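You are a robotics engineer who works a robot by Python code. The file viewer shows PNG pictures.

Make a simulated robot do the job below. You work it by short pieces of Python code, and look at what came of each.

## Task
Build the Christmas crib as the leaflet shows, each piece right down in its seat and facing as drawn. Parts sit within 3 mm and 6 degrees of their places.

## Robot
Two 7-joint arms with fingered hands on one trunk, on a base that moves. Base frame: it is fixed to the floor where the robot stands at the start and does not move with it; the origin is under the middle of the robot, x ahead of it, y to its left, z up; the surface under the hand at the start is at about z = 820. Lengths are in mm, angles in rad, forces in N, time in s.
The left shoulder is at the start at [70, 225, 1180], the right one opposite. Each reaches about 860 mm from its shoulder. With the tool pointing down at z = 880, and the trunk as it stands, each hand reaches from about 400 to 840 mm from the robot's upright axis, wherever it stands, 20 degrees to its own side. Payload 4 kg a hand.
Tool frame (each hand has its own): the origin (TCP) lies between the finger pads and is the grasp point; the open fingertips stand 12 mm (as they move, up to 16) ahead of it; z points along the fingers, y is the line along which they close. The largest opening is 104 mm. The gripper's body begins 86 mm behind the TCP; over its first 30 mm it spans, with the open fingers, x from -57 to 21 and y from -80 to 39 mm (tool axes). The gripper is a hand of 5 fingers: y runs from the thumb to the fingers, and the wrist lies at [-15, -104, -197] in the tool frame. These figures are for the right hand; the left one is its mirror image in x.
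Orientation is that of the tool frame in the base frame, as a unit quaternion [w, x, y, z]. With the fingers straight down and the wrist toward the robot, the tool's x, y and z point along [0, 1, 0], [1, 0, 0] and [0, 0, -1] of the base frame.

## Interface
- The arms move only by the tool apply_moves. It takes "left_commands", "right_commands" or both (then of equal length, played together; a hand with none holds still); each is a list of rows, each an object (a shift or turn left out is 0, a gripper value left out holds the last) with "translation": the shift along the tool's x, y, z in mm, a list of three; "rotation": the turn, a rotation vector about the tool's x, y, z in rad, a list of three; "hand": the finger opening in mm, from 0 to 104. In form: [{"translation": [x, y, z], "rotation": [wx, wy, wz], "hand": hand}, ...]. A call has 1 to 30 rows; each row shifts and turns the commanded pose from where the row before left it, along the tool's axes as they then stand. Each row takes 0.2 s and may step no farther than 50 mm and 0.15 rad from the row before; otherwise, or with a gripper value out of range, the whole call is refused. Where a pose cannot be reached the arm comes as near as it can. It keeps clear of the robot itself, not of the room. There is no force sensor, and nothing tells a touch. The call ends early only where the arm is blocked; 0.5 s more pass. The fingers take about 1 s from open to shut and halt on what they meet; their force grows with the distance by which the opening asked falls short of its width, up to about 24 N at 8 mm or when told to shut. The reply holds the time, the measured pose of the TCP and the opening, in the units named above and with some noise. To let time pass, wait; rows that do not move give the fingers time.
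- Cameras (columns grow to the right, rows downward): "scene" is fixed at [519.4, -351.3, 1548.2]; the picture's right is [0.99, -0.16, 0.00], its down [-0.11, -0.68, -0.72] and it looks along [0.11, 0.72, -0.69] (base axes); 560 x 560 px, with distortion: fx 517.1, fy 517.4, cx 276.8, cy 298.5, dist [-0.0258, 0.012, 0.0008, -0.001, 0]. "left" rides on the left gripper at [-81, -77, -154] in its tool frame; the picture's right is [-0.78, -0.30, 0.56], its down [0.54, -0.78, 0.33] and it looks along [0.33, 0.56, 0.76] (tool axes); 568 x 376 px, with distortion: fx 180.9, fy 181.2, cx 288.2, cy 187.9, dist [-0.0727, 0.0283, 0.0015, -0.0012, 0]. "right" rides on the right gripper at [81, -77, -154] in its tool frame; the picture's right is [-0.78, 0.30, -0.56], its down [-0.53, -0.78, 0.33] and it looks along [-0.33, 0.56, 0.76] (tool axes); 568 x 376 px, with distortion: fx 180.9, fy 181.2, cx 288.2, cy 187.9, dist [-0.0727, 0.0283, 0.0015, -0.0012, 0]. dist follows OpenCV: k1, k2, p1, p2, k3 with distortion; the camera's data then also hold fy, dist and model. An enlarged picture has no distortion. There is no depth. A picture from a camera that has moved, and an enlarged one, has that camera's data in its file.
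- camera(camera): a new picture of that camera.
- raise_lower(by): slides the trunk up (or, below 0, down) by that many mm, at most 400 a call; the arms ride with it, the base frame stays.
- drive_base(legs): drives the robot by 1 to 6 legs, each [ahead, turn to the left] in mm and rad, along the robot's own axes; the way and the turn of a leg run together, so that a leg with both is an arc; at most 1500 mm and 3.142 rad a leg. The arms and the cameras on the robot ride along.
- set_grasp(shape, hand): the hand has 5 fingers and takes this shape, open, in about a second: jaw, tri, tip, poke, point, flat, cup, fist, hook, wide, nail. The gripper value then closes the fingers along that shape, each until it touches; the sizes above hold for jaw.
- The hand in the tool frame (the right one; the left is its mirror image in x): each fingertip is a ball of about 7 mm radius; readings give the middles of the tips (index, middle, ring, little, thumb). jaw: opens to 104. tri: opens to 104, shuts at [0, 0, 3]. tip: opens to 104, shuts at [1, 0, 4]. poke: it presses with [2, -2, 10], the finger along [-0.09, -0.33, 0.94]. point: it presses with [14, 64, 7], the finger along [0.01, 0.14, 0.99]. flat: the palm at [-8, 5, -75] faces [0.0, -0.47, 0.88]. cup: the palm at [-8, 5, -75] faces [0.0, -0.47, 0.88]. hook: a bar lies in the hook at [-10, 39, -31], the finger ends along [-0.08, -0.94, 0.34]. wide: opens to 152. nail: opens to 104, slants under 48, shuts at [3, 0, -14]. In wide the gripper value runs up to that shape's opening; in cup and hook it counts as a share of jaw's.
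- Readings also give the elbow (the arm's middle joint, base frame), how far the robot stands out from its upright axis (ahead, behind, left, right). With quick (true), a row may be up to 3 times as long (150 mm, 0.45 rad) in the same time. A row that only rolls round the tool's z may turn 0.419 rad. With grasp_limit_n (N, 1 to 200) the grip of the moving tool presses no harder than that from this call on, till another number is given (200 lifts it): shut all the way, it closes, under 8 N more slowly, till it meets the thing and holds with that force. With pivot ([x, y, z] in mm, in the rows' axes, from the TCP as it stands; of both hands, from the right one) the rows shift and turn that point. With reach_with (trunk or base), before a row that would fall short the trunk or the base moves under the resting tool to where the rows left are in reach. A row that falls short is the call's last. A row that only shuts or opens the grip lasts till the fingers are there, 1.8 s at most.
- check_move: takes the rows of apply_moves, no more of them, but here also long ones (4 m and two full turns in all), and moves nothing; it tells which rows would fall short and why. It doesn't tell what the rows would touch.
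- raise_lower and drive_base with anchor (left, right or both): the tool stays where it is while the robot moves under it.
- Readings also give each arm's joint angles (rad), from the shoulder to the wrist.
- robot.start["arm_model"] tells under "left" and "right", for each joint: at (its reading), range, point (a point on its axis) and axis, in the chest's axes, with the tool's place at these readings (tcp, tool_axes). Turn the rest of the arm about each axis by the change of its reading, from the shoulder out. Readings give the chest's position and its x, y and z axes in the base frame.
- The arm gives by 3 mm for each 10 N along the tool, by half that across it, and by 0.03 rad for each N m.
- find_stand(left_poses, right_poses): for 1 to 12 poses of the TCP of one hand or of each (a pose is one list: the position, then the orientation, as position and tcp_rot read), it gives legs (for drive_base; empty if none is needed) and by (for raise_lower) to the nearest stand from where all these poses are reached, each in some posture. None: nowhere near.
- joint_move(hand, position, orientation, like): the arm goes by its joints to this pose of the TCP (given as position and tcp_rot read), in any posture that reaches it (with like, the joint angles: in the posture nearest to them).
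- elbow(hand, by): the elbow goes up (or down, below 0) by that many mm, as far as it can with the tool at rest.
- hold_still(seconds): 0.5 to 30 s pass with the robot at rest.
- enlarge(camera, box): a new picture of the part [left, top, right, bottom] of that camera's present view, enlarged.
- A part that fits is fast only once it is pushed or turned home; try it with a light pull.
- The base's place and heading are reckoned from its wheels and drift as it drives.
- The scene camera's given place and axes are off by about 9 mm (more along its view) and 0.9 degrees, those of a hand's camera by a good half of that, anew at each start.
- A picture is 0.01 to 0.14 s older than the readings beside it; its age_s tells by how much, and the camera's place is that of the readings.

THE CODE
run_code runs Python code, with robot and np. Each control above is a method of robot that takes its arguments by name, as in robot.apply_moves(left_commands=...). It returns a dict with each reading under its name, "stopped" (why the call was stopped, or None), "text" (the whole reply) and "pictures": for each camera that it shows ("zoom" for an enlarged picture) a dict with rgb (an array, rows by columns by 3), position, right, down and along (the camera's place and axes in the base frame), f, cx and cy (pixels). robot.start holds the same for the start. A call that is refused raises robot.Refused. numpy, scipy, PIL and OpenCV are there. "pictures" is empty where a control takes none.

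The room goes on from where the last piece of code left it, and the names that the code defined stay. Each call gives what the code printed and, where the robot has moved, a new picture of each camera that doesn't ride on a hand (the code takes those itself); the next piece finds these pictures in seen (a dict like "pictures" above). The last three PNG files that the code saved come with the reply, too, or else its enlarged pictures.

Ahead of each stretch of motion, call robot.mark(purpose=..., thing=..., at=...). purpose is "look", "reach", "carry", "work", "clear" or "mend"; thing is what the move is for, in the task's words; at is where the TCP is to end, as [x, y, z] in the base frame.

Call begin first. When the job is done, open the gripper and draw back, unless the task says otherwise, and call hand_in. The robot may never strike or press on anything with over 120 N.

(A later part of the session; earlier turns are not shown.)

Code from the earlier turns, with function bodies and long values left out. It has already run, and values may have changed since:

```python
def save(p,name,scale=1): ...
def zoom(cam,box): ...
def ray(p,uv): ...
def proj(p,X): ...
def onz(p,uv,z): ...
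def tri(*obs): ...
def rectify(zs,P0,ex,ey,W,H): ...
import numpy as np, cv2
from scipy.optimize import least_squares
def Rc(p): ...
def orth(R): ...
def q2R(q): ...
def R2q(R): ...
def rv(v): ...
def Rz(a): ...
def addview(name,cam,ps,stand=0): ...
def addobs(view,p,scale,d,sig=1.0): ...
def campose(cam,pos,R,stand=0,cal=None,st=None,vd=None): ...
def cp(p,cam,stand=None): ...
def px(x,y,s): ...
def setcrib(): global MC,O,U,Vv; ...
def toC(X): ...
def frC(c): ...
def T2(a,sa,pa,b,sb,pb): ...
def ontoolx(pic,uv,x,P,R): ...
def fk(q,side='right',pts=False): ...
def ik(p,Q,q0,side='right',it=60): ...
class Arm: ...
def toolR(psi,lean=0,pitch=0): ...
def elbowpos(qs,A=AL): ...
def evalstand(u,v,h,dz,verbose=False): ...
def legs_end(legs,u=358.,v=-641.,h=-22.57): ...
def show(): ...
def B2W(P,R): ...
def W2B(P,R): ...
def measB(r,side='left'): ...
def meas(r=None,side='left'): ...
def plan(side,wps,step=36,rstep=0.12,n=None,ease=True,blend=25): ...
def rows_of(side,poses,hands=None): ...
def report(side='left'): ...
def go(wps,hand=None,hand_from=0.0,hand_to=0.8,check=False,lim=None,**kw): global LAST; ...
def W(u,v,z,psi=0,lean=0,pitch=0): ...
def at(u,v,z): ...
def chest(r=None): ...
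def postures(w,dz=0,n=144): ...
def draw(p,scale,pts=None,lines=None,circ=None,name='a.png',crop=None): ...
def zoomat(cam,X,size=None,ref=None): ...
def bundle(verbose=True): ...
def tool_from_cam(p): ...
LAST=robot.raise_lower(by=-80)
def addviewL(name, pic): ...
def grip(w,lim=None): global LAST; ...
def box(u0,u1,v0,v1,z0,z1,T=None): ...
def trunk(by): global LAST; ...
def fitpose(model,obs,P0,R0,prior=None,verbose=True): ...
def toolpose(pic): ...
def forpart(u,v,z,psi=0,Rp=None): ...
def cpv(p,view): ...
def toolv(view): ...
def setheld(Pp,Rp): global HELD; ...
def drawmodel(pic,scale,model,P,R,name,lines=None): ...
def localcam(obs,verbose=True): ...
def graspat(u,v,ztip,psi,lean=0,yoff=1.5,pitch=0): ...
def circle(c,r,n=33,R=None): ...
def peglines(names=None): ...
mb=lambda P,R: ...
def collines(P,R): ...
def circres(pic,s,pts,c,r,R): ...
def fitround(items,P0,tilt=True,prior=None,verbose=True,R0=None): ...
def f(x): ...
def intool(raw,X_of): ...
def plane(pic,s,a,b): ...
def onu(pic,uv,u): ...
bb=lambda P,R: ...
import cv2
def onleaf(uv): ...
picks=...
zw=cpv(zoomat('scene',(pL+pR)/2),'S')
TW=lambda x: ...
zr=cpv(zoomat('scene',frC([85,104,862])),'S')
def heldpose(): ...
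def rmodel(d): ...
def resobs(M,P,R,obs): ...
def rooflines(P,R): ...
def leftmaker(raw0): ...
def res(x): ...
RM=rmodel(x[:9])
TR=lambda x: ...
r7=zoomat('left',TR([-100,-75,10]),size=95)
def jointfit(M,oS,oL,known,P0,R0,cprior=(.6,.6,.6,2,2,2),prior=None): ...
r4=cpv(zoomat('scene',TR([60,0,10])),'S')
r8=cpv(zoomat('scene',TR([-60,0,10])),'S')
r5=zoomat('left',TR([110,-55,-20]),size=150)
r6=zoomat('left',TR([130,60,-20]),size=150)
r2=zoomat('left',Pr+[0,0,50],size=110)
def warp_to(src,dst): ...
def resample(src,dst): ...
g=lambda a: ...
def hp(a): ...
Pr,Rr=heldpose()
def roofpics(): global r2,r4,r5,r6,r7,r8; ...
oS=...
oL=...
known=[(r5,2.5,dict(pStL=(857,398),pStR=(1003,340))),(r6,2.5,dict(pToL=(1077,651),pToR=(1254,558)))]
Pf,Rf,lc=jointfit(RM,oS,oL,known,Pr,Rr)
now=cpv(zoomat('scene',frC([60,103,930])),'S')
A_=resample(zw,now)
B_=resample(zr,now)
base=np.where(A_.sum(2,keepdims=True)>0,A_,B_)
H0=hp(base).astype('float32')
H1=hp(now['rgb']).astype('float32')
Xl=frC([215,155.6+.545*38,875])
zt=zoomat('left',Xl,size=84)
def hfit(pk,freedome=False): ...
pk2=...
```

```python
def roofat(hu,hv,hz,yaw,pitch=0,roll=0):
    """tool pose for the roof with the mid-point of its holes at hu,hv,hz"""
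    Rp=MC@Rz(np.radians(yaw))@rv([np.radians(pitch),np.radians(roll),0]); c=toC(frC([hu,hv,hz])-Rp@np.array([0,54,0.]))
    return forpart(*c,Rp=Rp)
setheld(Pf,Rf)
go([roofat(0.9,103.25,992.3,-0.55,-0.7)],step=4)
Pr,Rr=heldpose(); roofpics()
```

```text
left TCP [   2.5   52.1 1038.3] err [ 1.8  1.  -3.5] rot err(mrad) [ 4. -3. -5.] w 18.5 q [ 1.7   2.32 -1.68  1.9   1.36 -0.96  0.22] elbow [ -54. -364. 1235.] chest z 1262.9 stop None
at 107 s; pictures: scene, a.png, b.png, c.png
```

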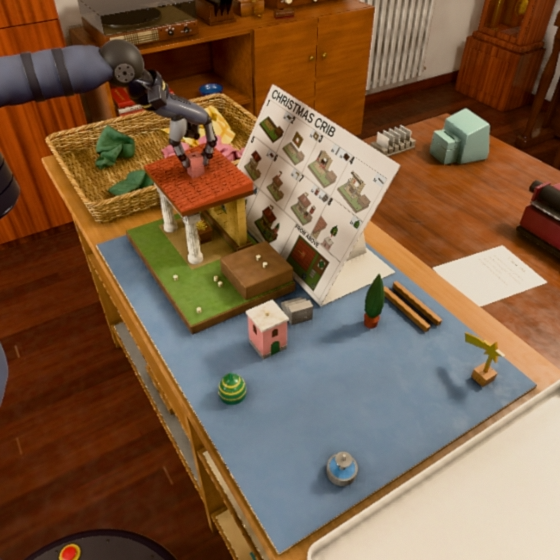

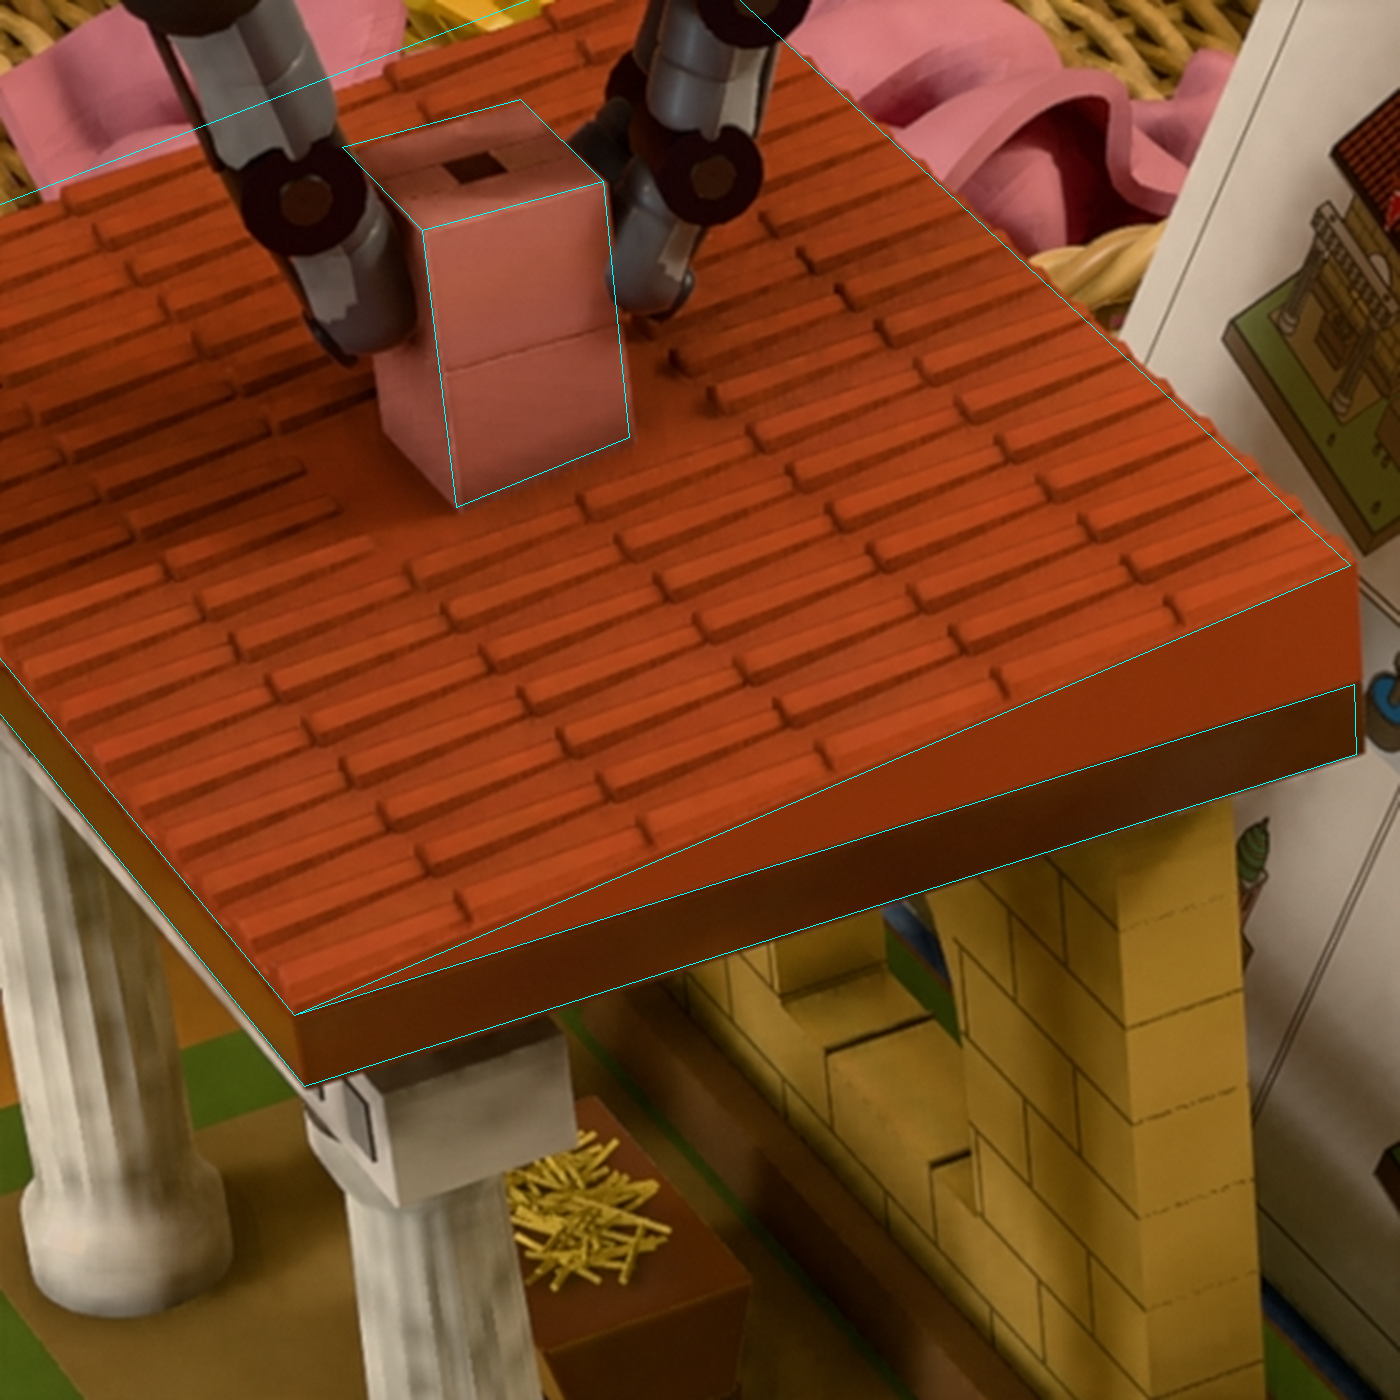

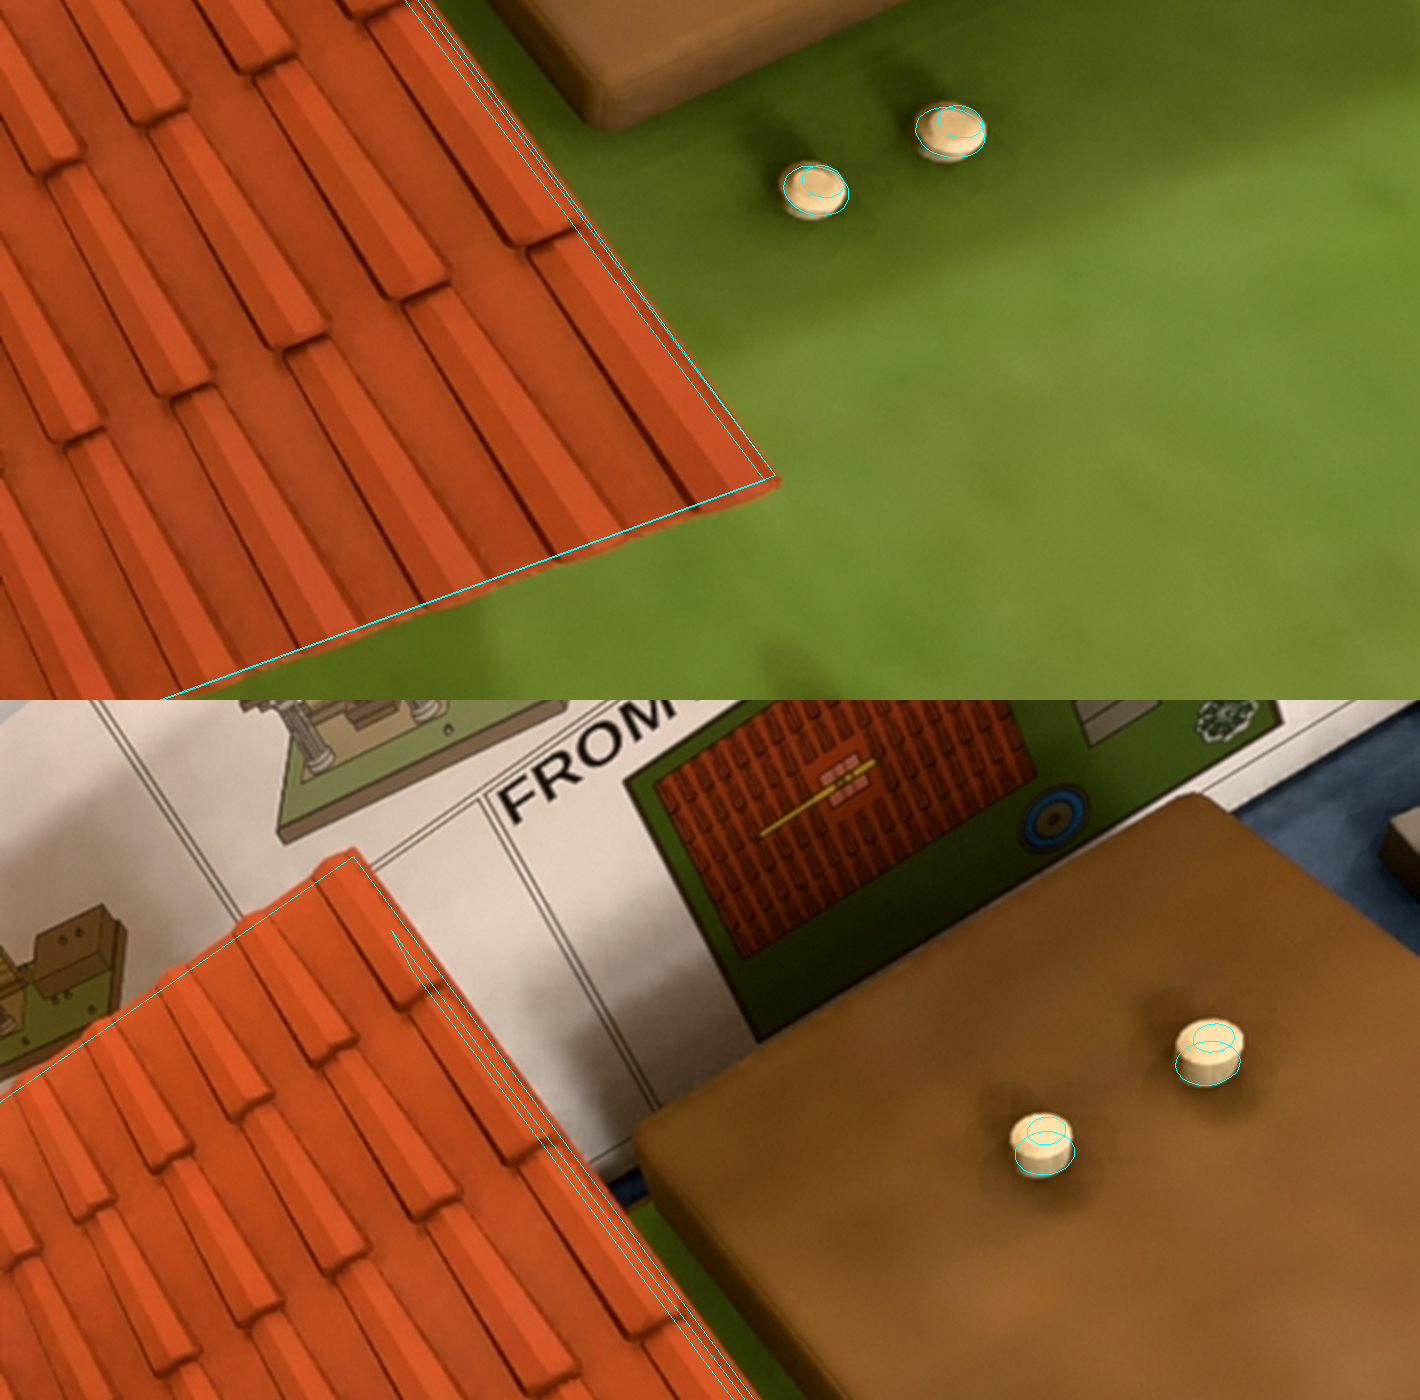

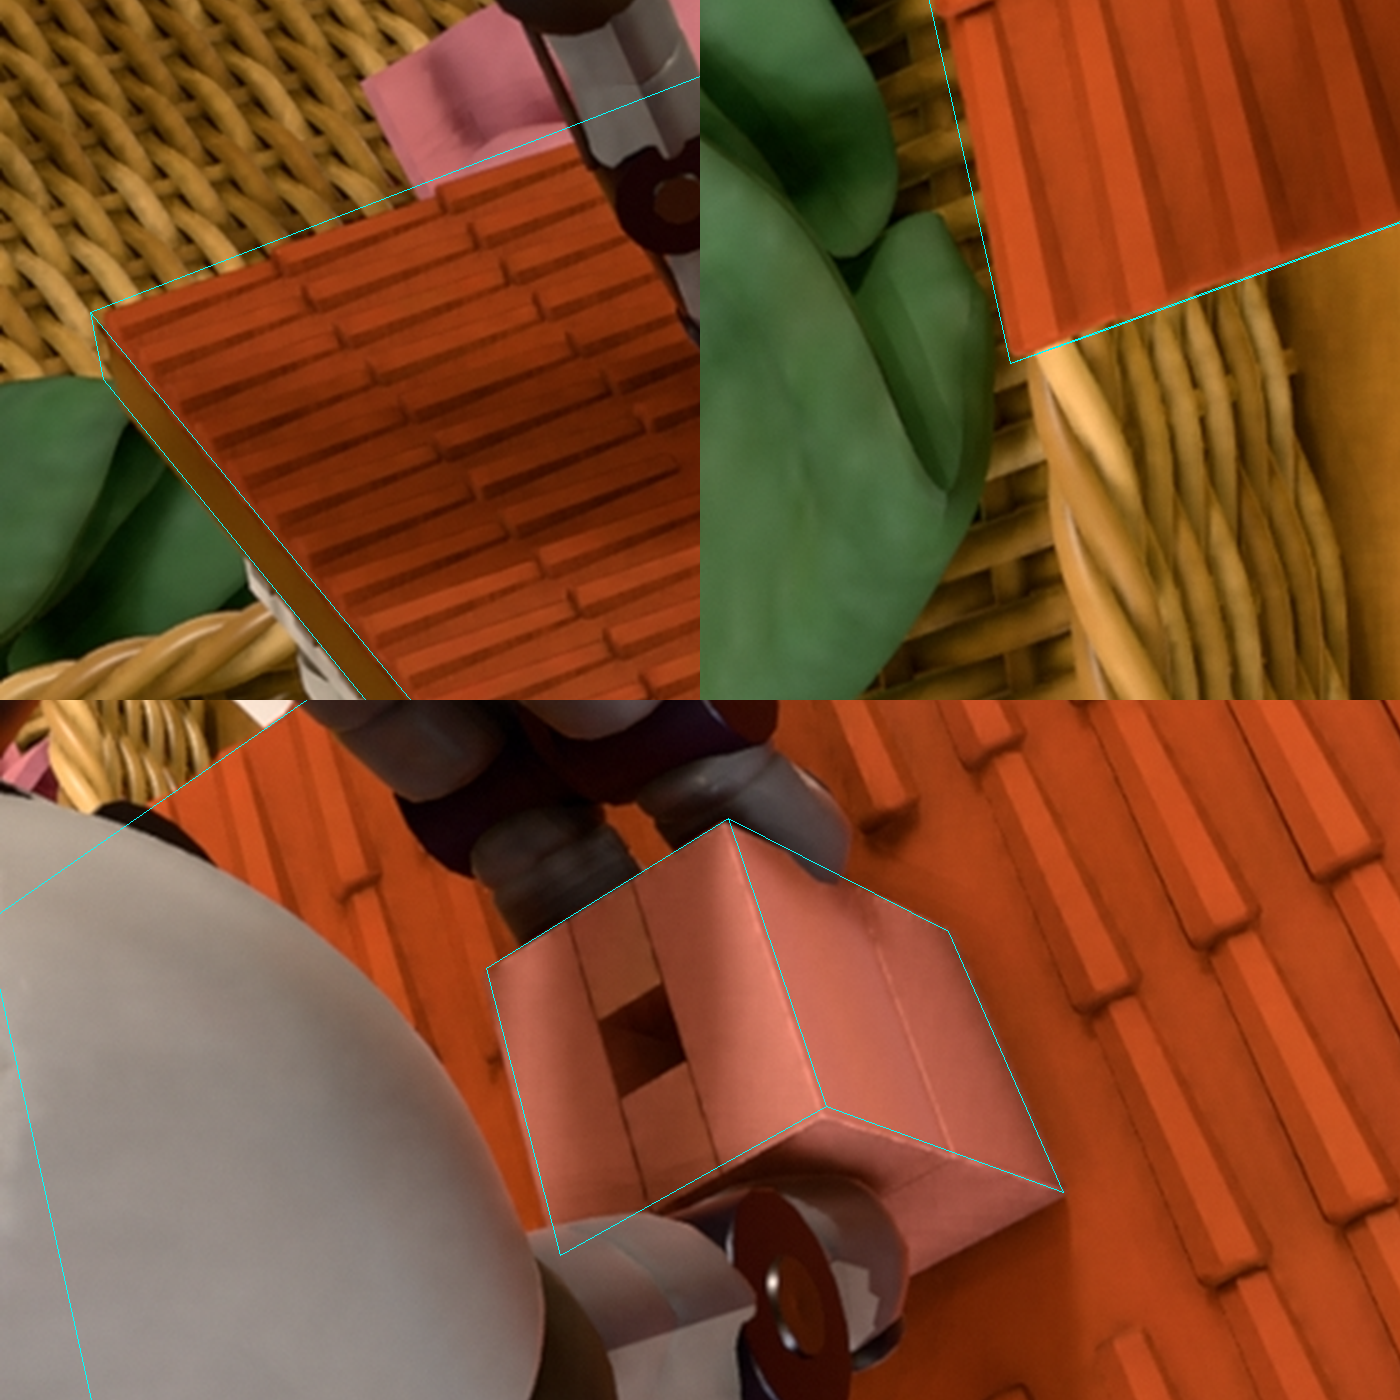

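```python
oS=[(r4,2.5,dict(FR=(306,1086),FRs=(295,1015),BR=(1365,754),BRs=(1361,683),BRw=(1356,563),cBL=(526,103),cBR=(606,184),cFR=(423,234),h=(476,167),mFR=(442,374),bFR=(459,511))),(r8,2.5,dict(FL=(111,781),FLs=(97,716)))]
oL=[(r5,2.5,dict(FRs=(783,684))),(r6,2.5,dict(BRw=(355,347))),(r7,2.5,dict(FLs=(719,458))),(r2,2.5,dict(cBR=(727,221),cFR=(822,515),cBL=(486,372),h=(643,443),bFR=(1063,595),mFR=(952,555)))]
known=[(r5,2.5,dict(pStL=(818,381),pStR=(956,321))),(r6,2.5,dict(pToL=(1042,629),pToR=(1212,536)))]
Pf,Rf,lc=jointfit(RM,oS,oL,known,Pr,Rr)
for k in ['hL','hR']: print(k,np.round(toC(Pf+Rf@np.array(RM[k])),1))
def wallshift():
    now=cpv(zoomat('scene',frC([60,103,930])),'S')
    A_=resample(zw,now); B_=resample(zr,now); base=np.where(A_.sum(2,keepdims=True)>0,A_,B_)
    H0=hp(base).astype('float32'); H1=hp(now['rgb']).astype('float32')
    for nm,(x0,y0,x1,y1) in dict(top=(240,225,345,300),mid=(235,340,345,430),sill=(160,275,215,320),leaf=(400,60,460,150)).items():
        T_=H0[y0:y1,x0:x1]; m_=cv2.matchTemplate(cv2.resize(H1[y0-4:y1+4,x0-4:x1+4],None,fx=8,fy=8,interpolation=cv2.INTER_CUBIC),cv2.resize(T_,None,fx=8,fy=8,interpolation=cv2.INTER_CUBIC),cv2.TM_CCOEFF_NORMED)
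        j,i=np.unravel_index(m_.argmax(),m_.shape); print(nm,round((i/8-4)*.35,2),round((j/8-4)*.35,2),end=' | ')
wallshift()
```

```text
pose [  1.6  49.5 993.2] [-0.5  -0.27 -0.79] cam [ 0.8 -0.4  0.3  0.5  3.9  0.7]
[-0.   0.2  0.   0.2 -0.5 -0.1 -0.3  0.2 -0.2  0.2 -0.2 -0.2  0.1 -0.2
  0.3 -0.3 -0.  -0.2  0.2 -0.2  0.2 -0.2  0.1  0.5  0.2  0.2 -0.  -0.2
  0.1  0.2 -0.2  0.2 -0.1  0.   0.2 -0.1 -0.2 -0.   0.  -0.4  0.1 -0.2
  0.2  0.1  0.2  0.   0.1  0.   0.1  0.1 -0.3  0. ]
hL [-47.6 104.2 992.5]
hR [ 52.4 102.8 992.9]
top 0.13 0.18 | mid 0.0 0.04 | sill 0.13 0.18 | leaf 0.04 0.09 |
at 107 s; pictures: 384_zoom.png
```

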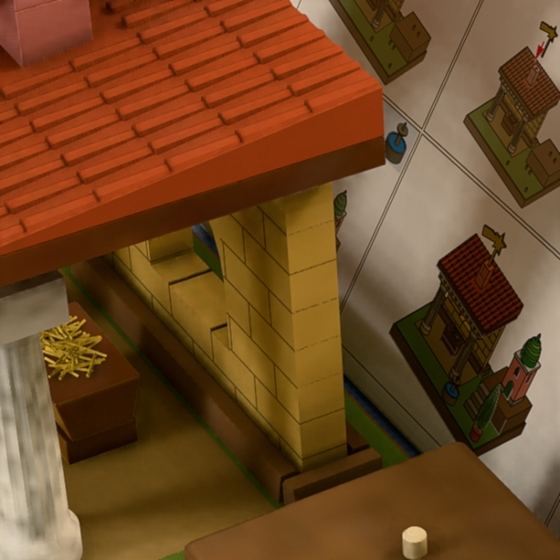

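```python
for r_ in (r5,r6,r7,r2): print(np.round(r_['raw']['position'],2),np.round(r_['raw']['along'],4))
rr=robot.camera(camera='left'); print([k for k in rr.keys()]); print(rr['pictures']['left']['position'])
r9=zoomat('left',frC([150,-50,864]),size=200); draw(lc(r9),2.5,lines=peglines(),name='a.png')
```

```text
[ 456.4  493.6 1195.6] [ 0.3775  0.5126 -0.7711]
[ 456.4  493.6 1195.6] [ 0.3775  0.5126 -0.7711]
[ 456.4  493.6 1195.6] [ 0.3775  0.5126 -0.7711]
[ 456.4  493.6 1195.6] [ 0.3775  0.5126 -0.7711]
['stopped', 'text', 'taken', 'pictures']
[ 456.4  493.6 1195.6]
at 107 s; pictures: a.png
```

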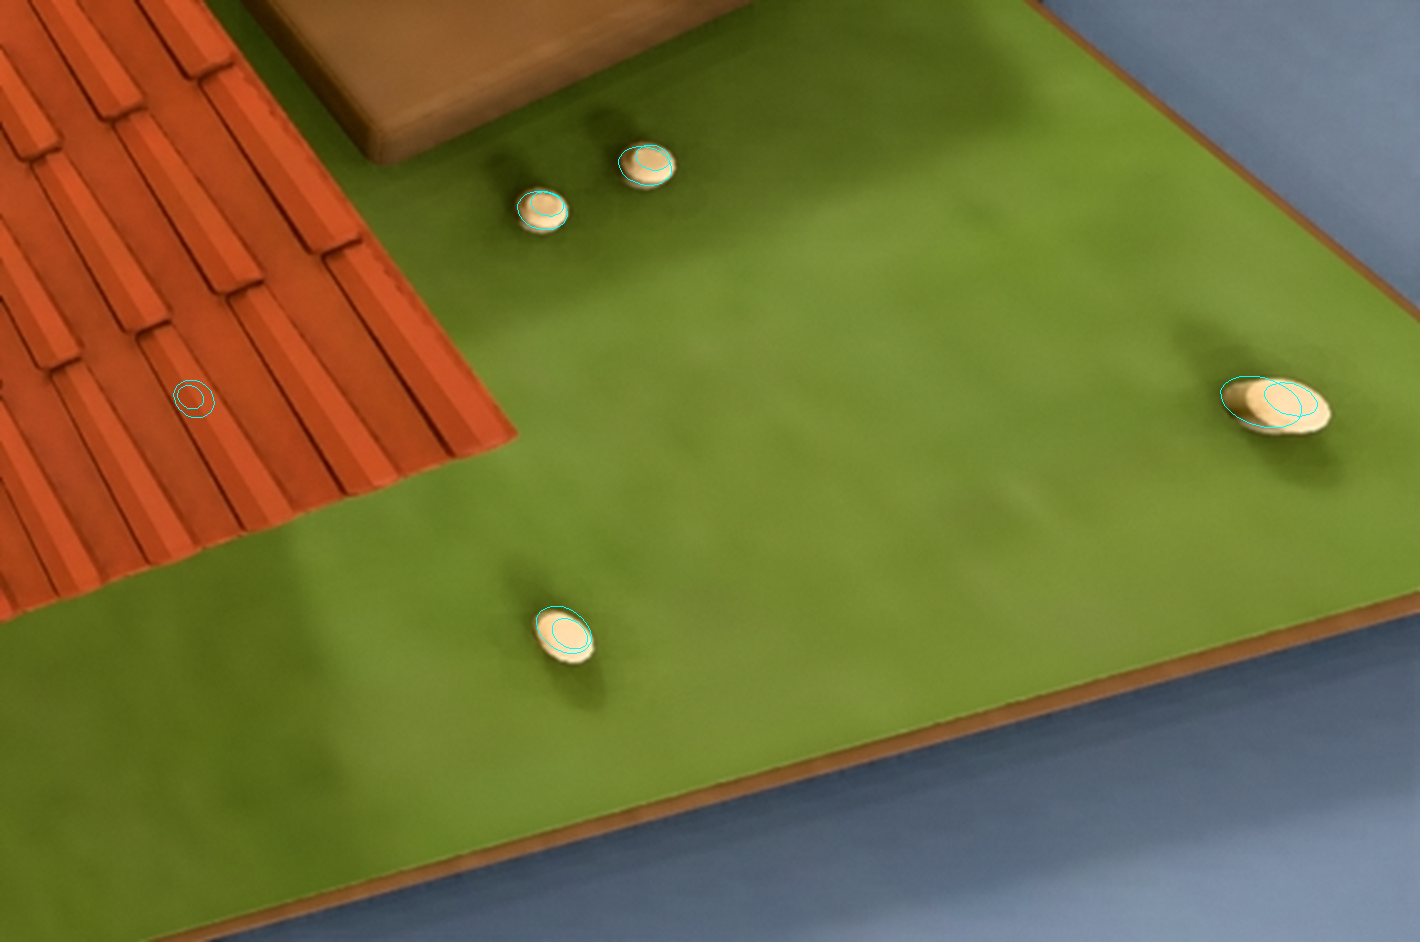

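```python
known2=known+[(r9,2.5,dict(pFou=(569,639),pTree=(1298,405)))]
Pf,Rf,lc=jointfit(RM,oS,oL,known2,Pr,Rr)
for k in ['hL','hR']: print(k,np.round(toC(Pf+Rf@np.array(RM[k])),1))
Pf_,Rf_,_=jointfit(RM,oS,oL,known2,Pr,Rr,cprior=(1.5,1.5,1.5,5,5,5))
for k in ['hL','hR']: print(k,np.round(toC(Pf_+Rf_@np.array(RM[k])),1))
Ps,Rs=fitpose(RM,oS,Pr,Rr)
for k in ['hL','hR']: print(k,np.round(toC(Ps+Rs@np.array(RM[k])),1))
```

```text
pose [  1.9  49.4 993.3] [-0.49 -0.28 -0.78] cam [ 0.7 -1.   0.   2.2  2.7  1.3]
[ 0.   0.3  0.   0.3 -0.5 -0.  -0.3  0.2 -0.2  0.2 -0.2 -0.2  0.1 -0.2
  0.3 -0.3 -0.  -0.1  0.2 -0.2  0.2 -0.1  0.1  0.6  0.2  0.3  0.1 -0.1
  0.1  0.1 -0.4  0.2 -0.2  0.   0.1 -0.2 -0.3 -0.  -0.1 -0.4  0.1 -0.1
  0.1  0.1  0.4  0.3  0.4  0.3  0.2  0.3 -0.1  0.2  0.3 -0.5 -0.6 -0.5]
hL [-47.4 104.1 992.6]
hR [ 52.6 102.7 993.1]
pose [  2.4  49.2 993.6] [-0.51 -0.25 -0.76] cam [ 1.1 -2.3  0.2  5.8  3.9  2.5]
[ 0.   0.3  0.1  0.3 -0.4  0.  -0.2  0.2 -0.1  0.2 -0.2 -0.2  0.1 -0.2
  0.4 -0.3 -0.  -0.2  0.2 -0.2  0.2 -0.2 -0.1  0.5  0.   0.2  0.2  0.
  0.1  0.  -0.1  0.1 -0.3  0.1 -0.  -0.1 -0.3  0.  -0.2 -0.3  0.1 -0.1
  0.1  0.2  0.4  0.3  0.4  0.3  0.2  0.3 -0.1  0.1  0.1 -0.6 -0.4 -0.4]
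hL [-46.9 103.9 992.9]
hR [ 53.1 102.5 993.4]
fit [  2.4  49.2 993.7] rot deg [-0.55 -0.26 -0.77] res mm [-0.   0.2  0.   0.2 -0.4  0.  -0.2  0.2 -0.1  0.2 -0.1 -0.3  0.1 -0.3
  0.4 -0.3  0.  -0.2  0.2 -0.2  0.2 -0.2 -0.1  0.5  0.   0.1]
hL [-46.9 103.8 992.9]
hR [ 53.1 102.5 993.4]
at 107 s; pictures: none, as the robot has not moved
```

```python
setheld(Pf,Rf)
go([roofat(1.0,103.3,991.8,-0.6,-0.6),roofat(1.0,103.3,988.0,-0.6,-0.6)],n=4,blend=0.5,ease=False)
Pr,Rr=heldpose(); roofpics(); wallshift(); print(LAST['left_fingertips'])
```

```text
left TCP [1.0000e-01 5.2000e+01 1.0358e+03] err [ 0.6  0.8 -1.3] rot err(mrad) [-3. -2. -7.] w 18.5 q [ 1.7   2.31 -1.69  1.89  1.36 -0.96  0.22] elbow [ -56. -361. 1236.] chest z 1263.0 stop None
top 0.04 0.26 | mid 0.0 0.13 | sill 0.13 0.22 | leaf 0.04 0.09 | [[-8.6, 15.0, 3.7], [8.6, 15.6, 3.4], [25.0, -4.7, -65.2], [37.1, -5.2, -70.6], [0.1, -19.3, 3.3]]
at 109 s; pictures: scene, a.png, b.png, c.png
```

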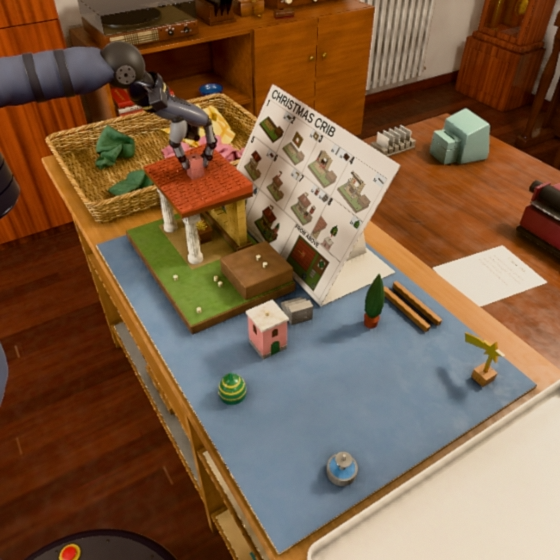

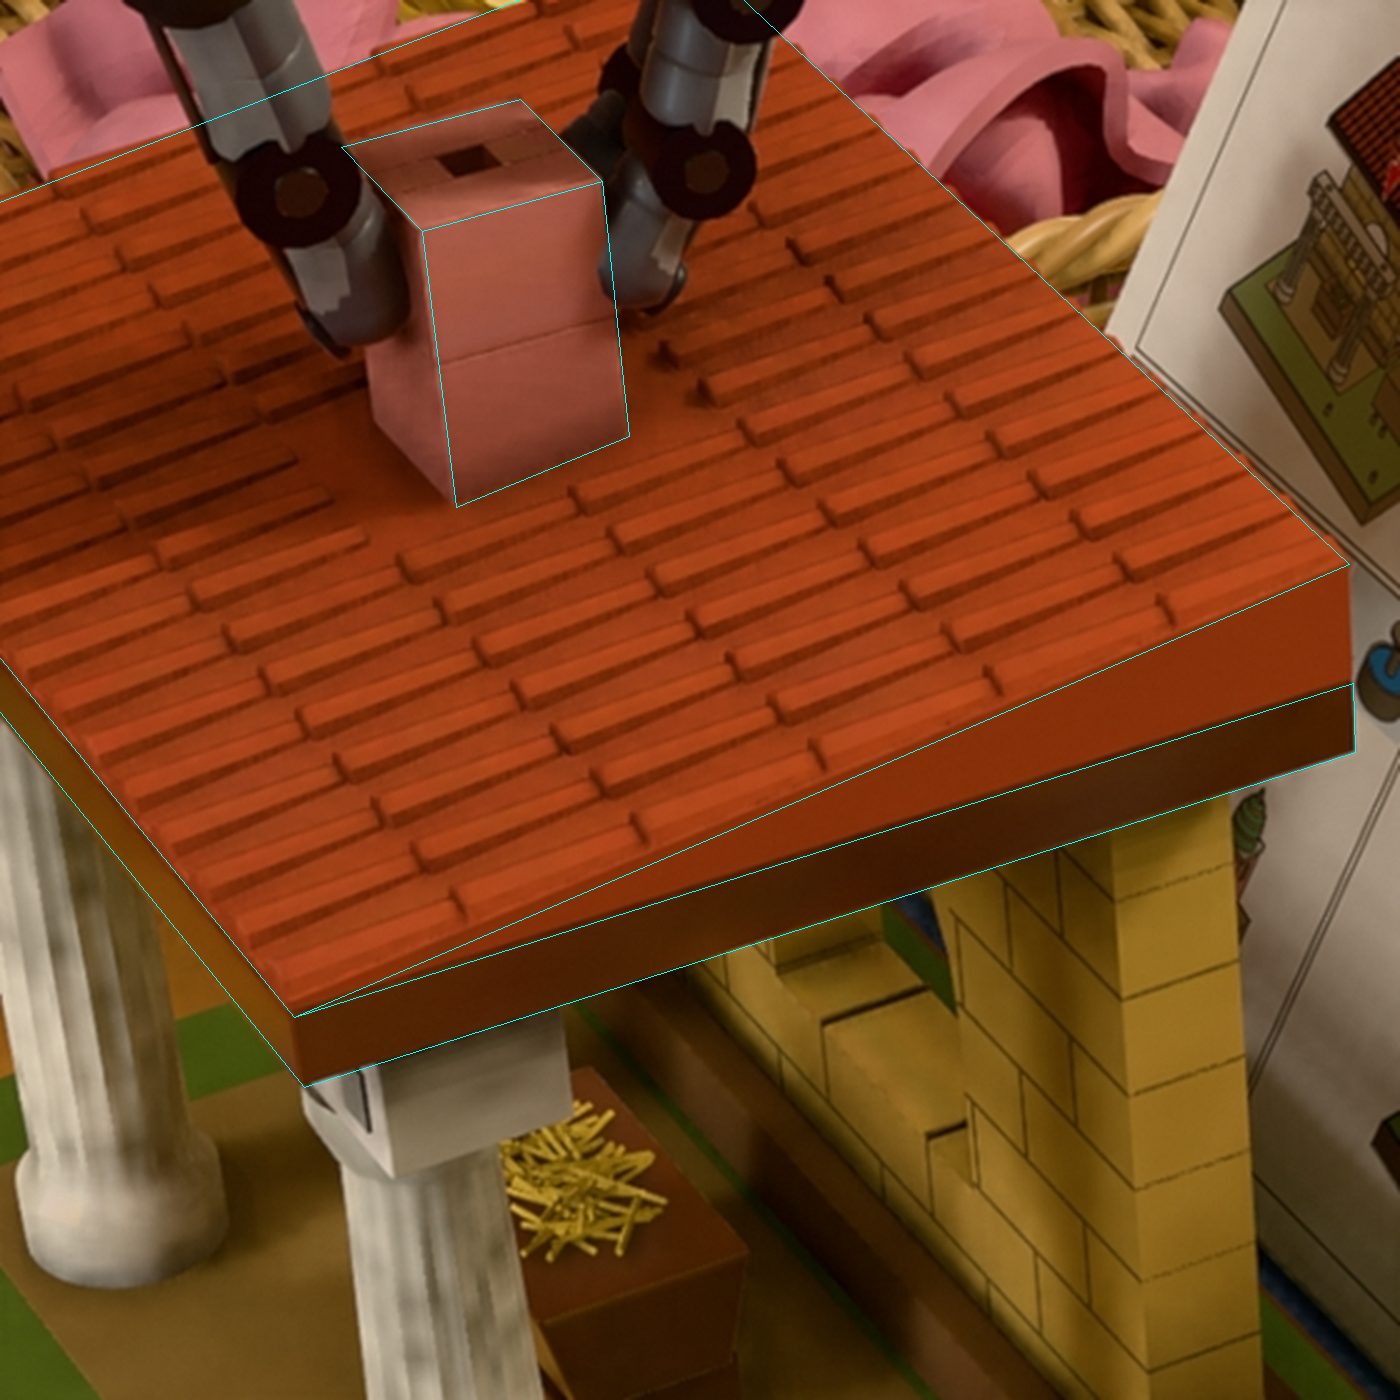

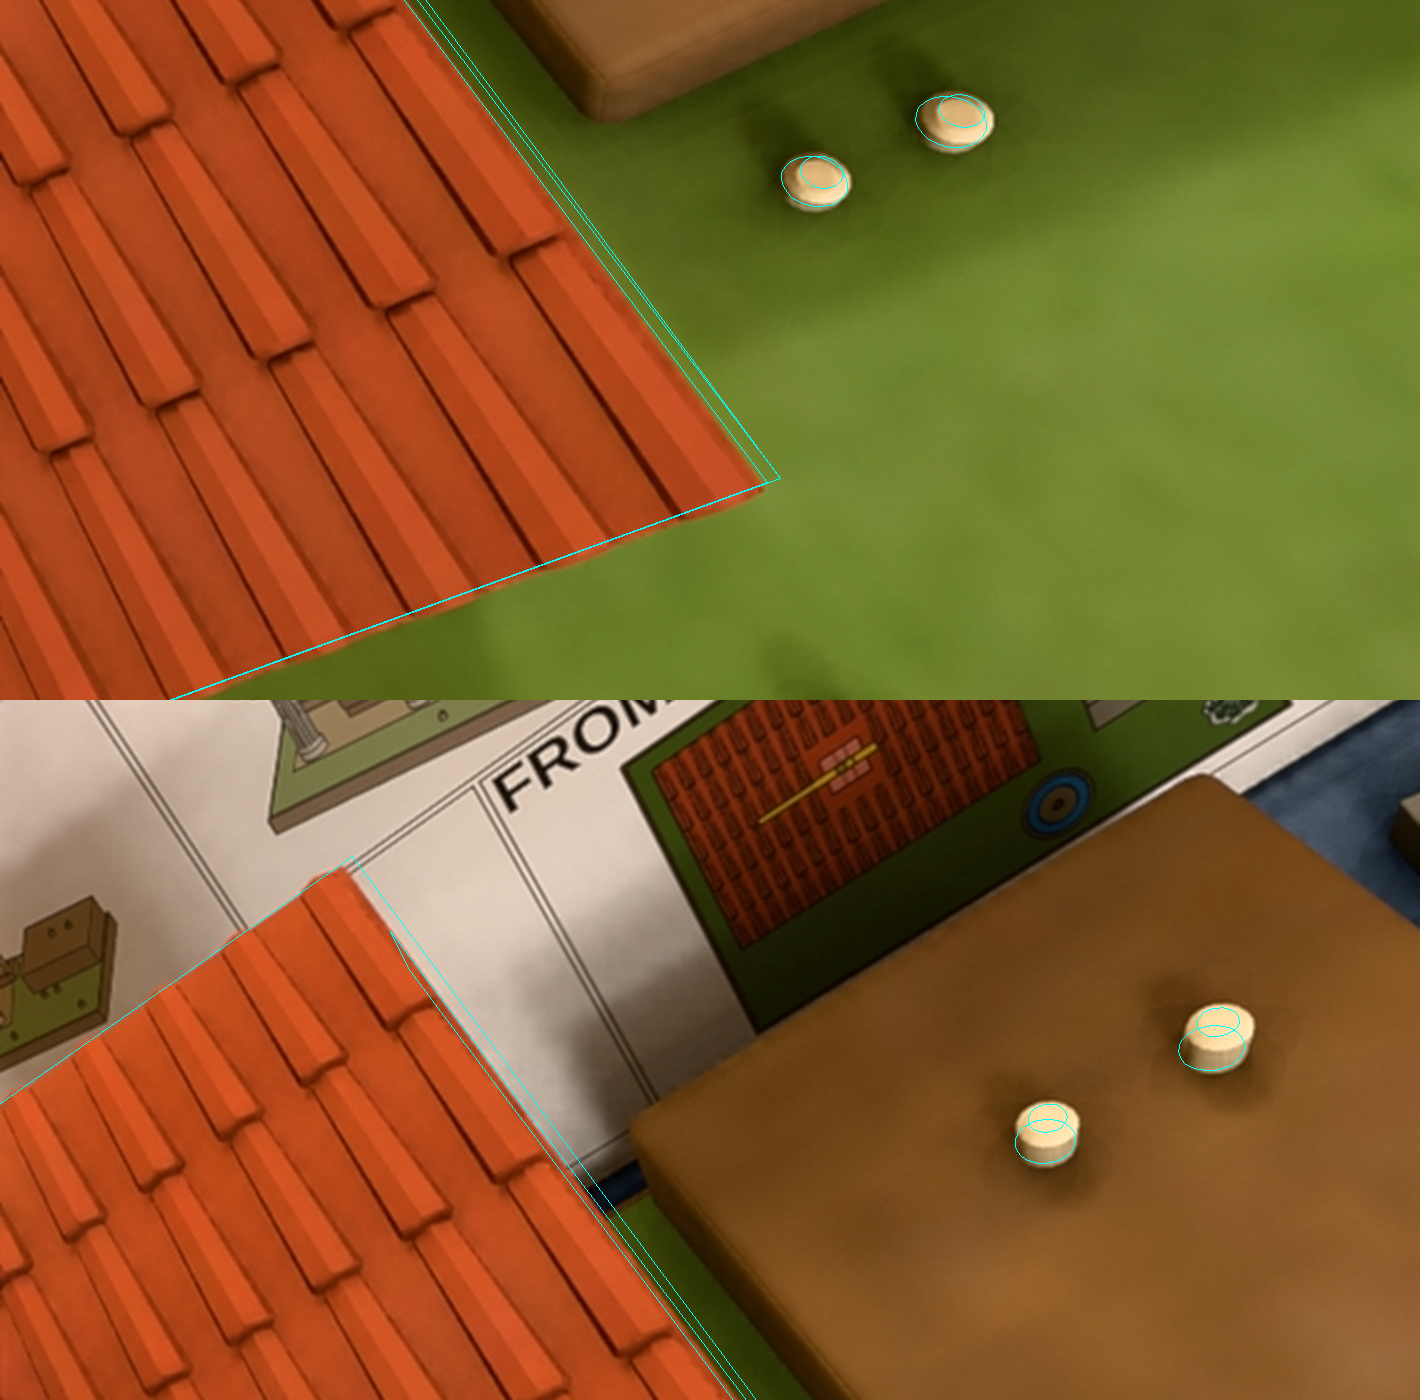

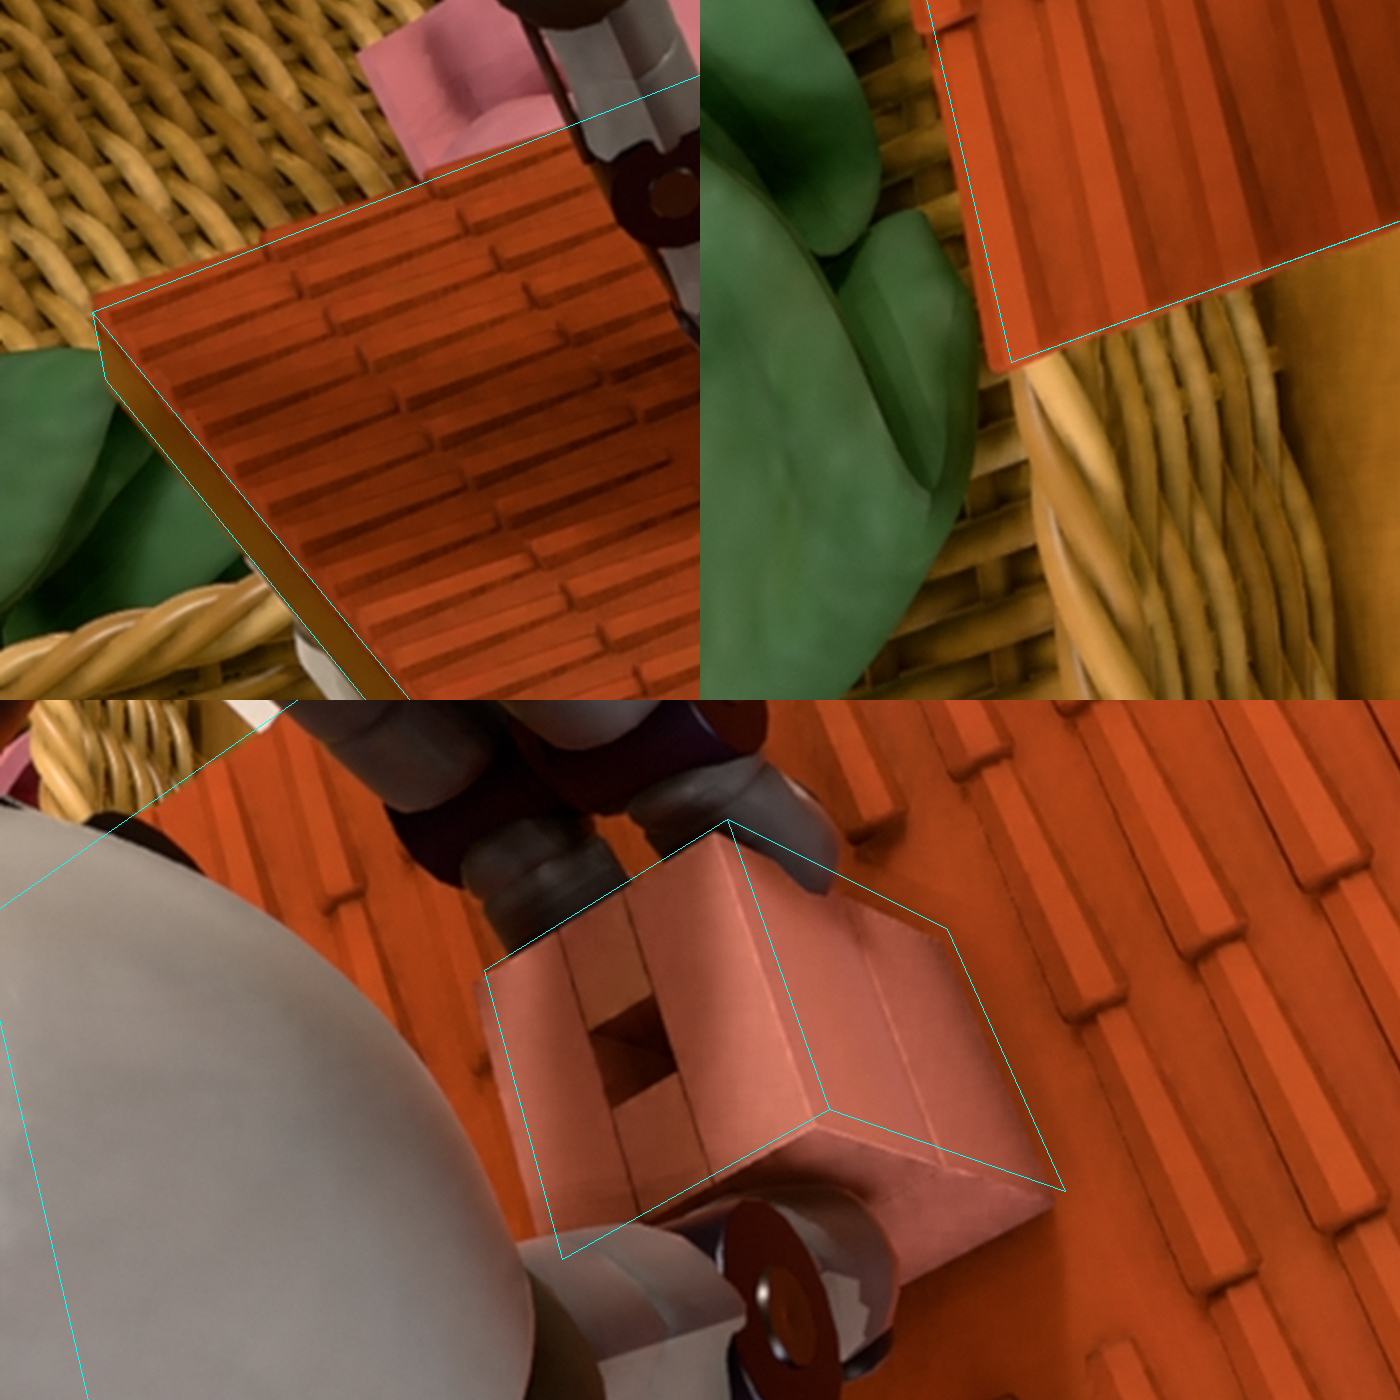

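```python
go([roofat(1.0,103.3,983.5,-0.6,-0.5)],n=3,ease=False)
Pr,Rr=heldpose(); r4=cpv(zoomat('scene',TR([60,0,10])),'S'); draw(r4,2.5,lines=rooflines(Pr,Rr),name='a.png'); wallshift(); print(LAST['left_fingertips'])
```

```text
left TCP [-1.0000e-01  5.1400e+01  1.0311e+03] err [ 0.4  0.3 -1.4] rot err(mrad) [-5. -2. -7.] w 18.5 q [ 1.7   2.31 -1.7   1.89  1.35 -0.94  0.23] elbow [ -55. -361. 1235.] chest z 1263.0 stop None
top 0.09 0.26 | mid 0.0 0.13 | sill 0.13 0.22 | leaf 0.04 0.09 | [[-8.6, 15.0, 3.7], [8.6, 15.6, 3.4], [25.0, -4.7, -65.2], [37.1, -5.2, -70.6], [0.1, -19.3, 3.3]]
at 109 s; pictures: scene, a.png
```

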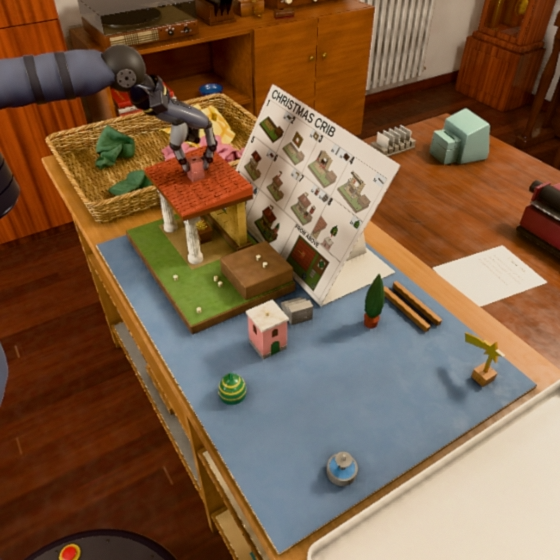

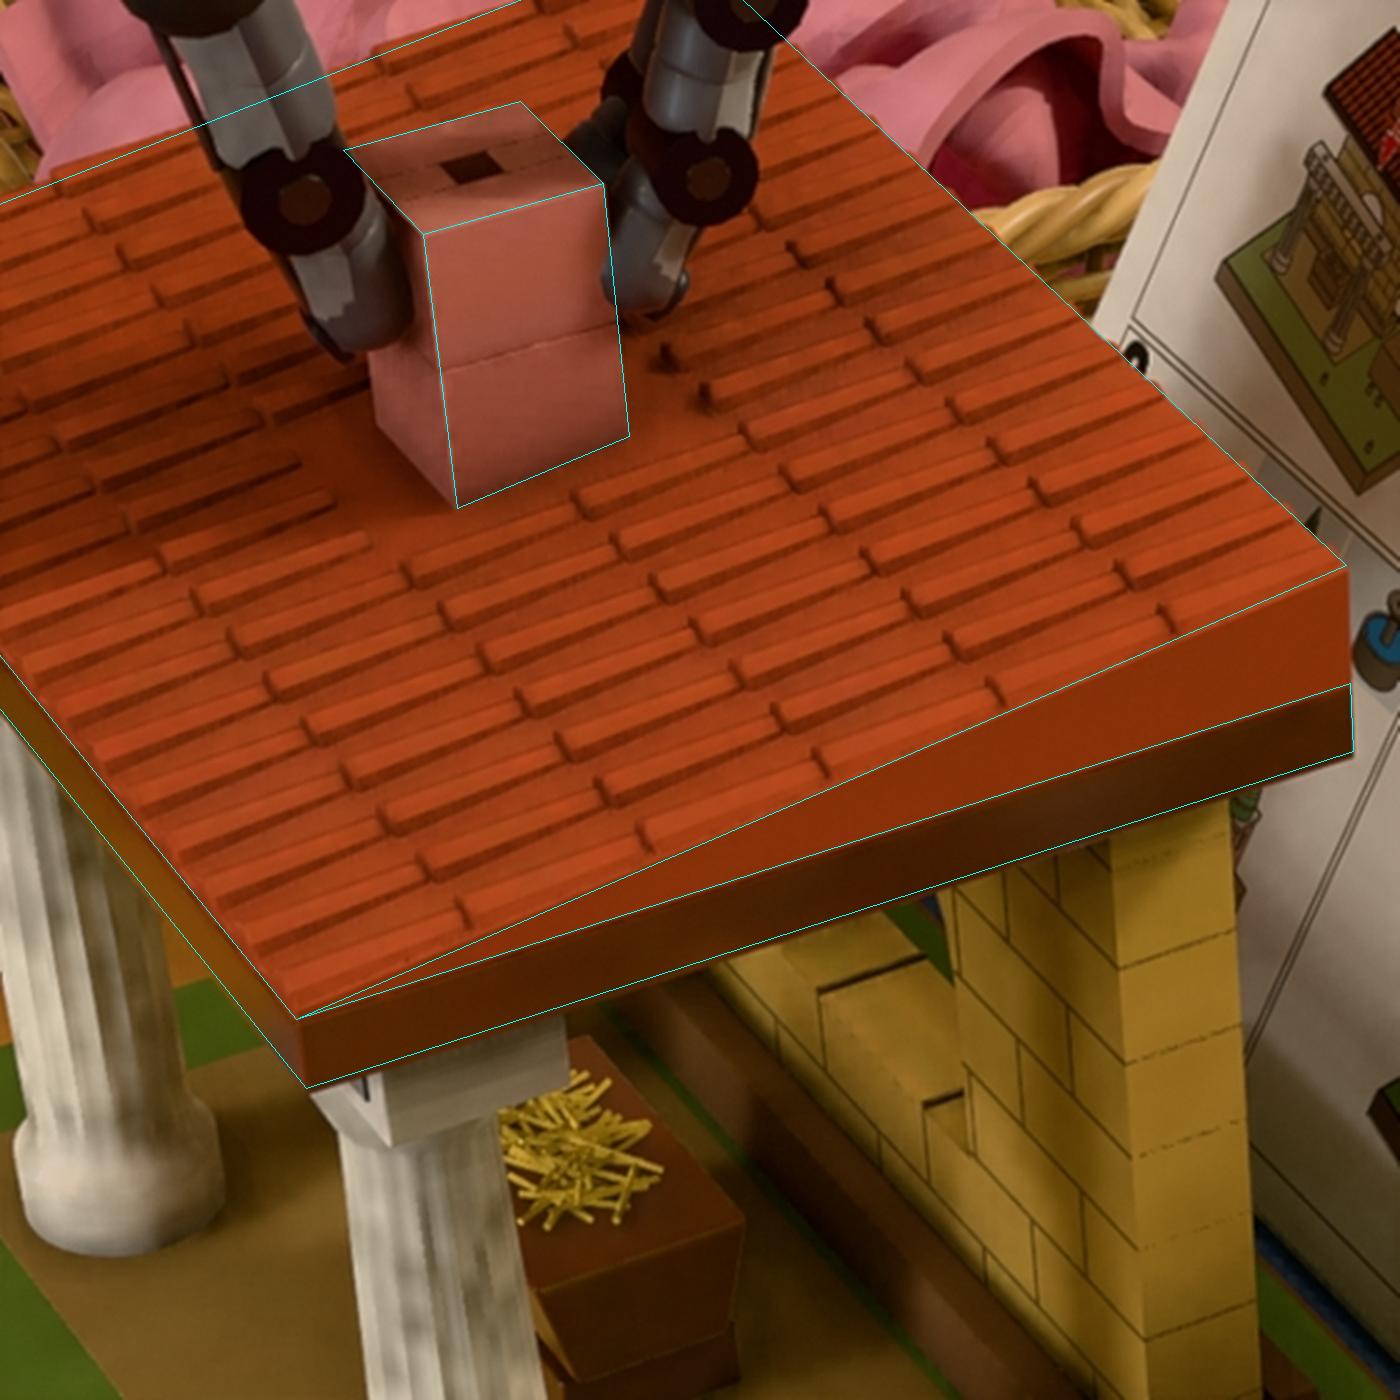

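```python
robot.mark(purpose='work',thing='roof',at=at(0,51,1027))
go([roofat(1.0,103.3,978.6,-0.6,-0.2)],n=3,ease=False)
Pr,Rr=frC([0.2,49.5,981.0]),MC@Rz(np.radians(-0.5)); roofpics(); wallshift(); print(LAST['left_fingertips'])
```

```text
left TCP [   1.2   50.8 1028.6] err [1.7 0.  1.3] rot err(mrad) [-1.  6. -4.] w 18.5 q [ 1.7   2.32 -1.71  1.9   1.34 -0.93  0.23] elbow [ -56. -361. 1234.] chest z 1264.0 stop None
top 0.13 0.26 | mid 0.04 0.13 | sill 0.18 0.26 | leaf 0.04 0.09 | [[-8.0, 15.0, 4.3], [8.6, 15.6, 3.4], [25.0, -4.7, -65.2], [37.1, -5.2, -70.6], [0.1, -19.3, 3.3]]
at 110 s; pictures: scene, a.png, b.png, c.png
```

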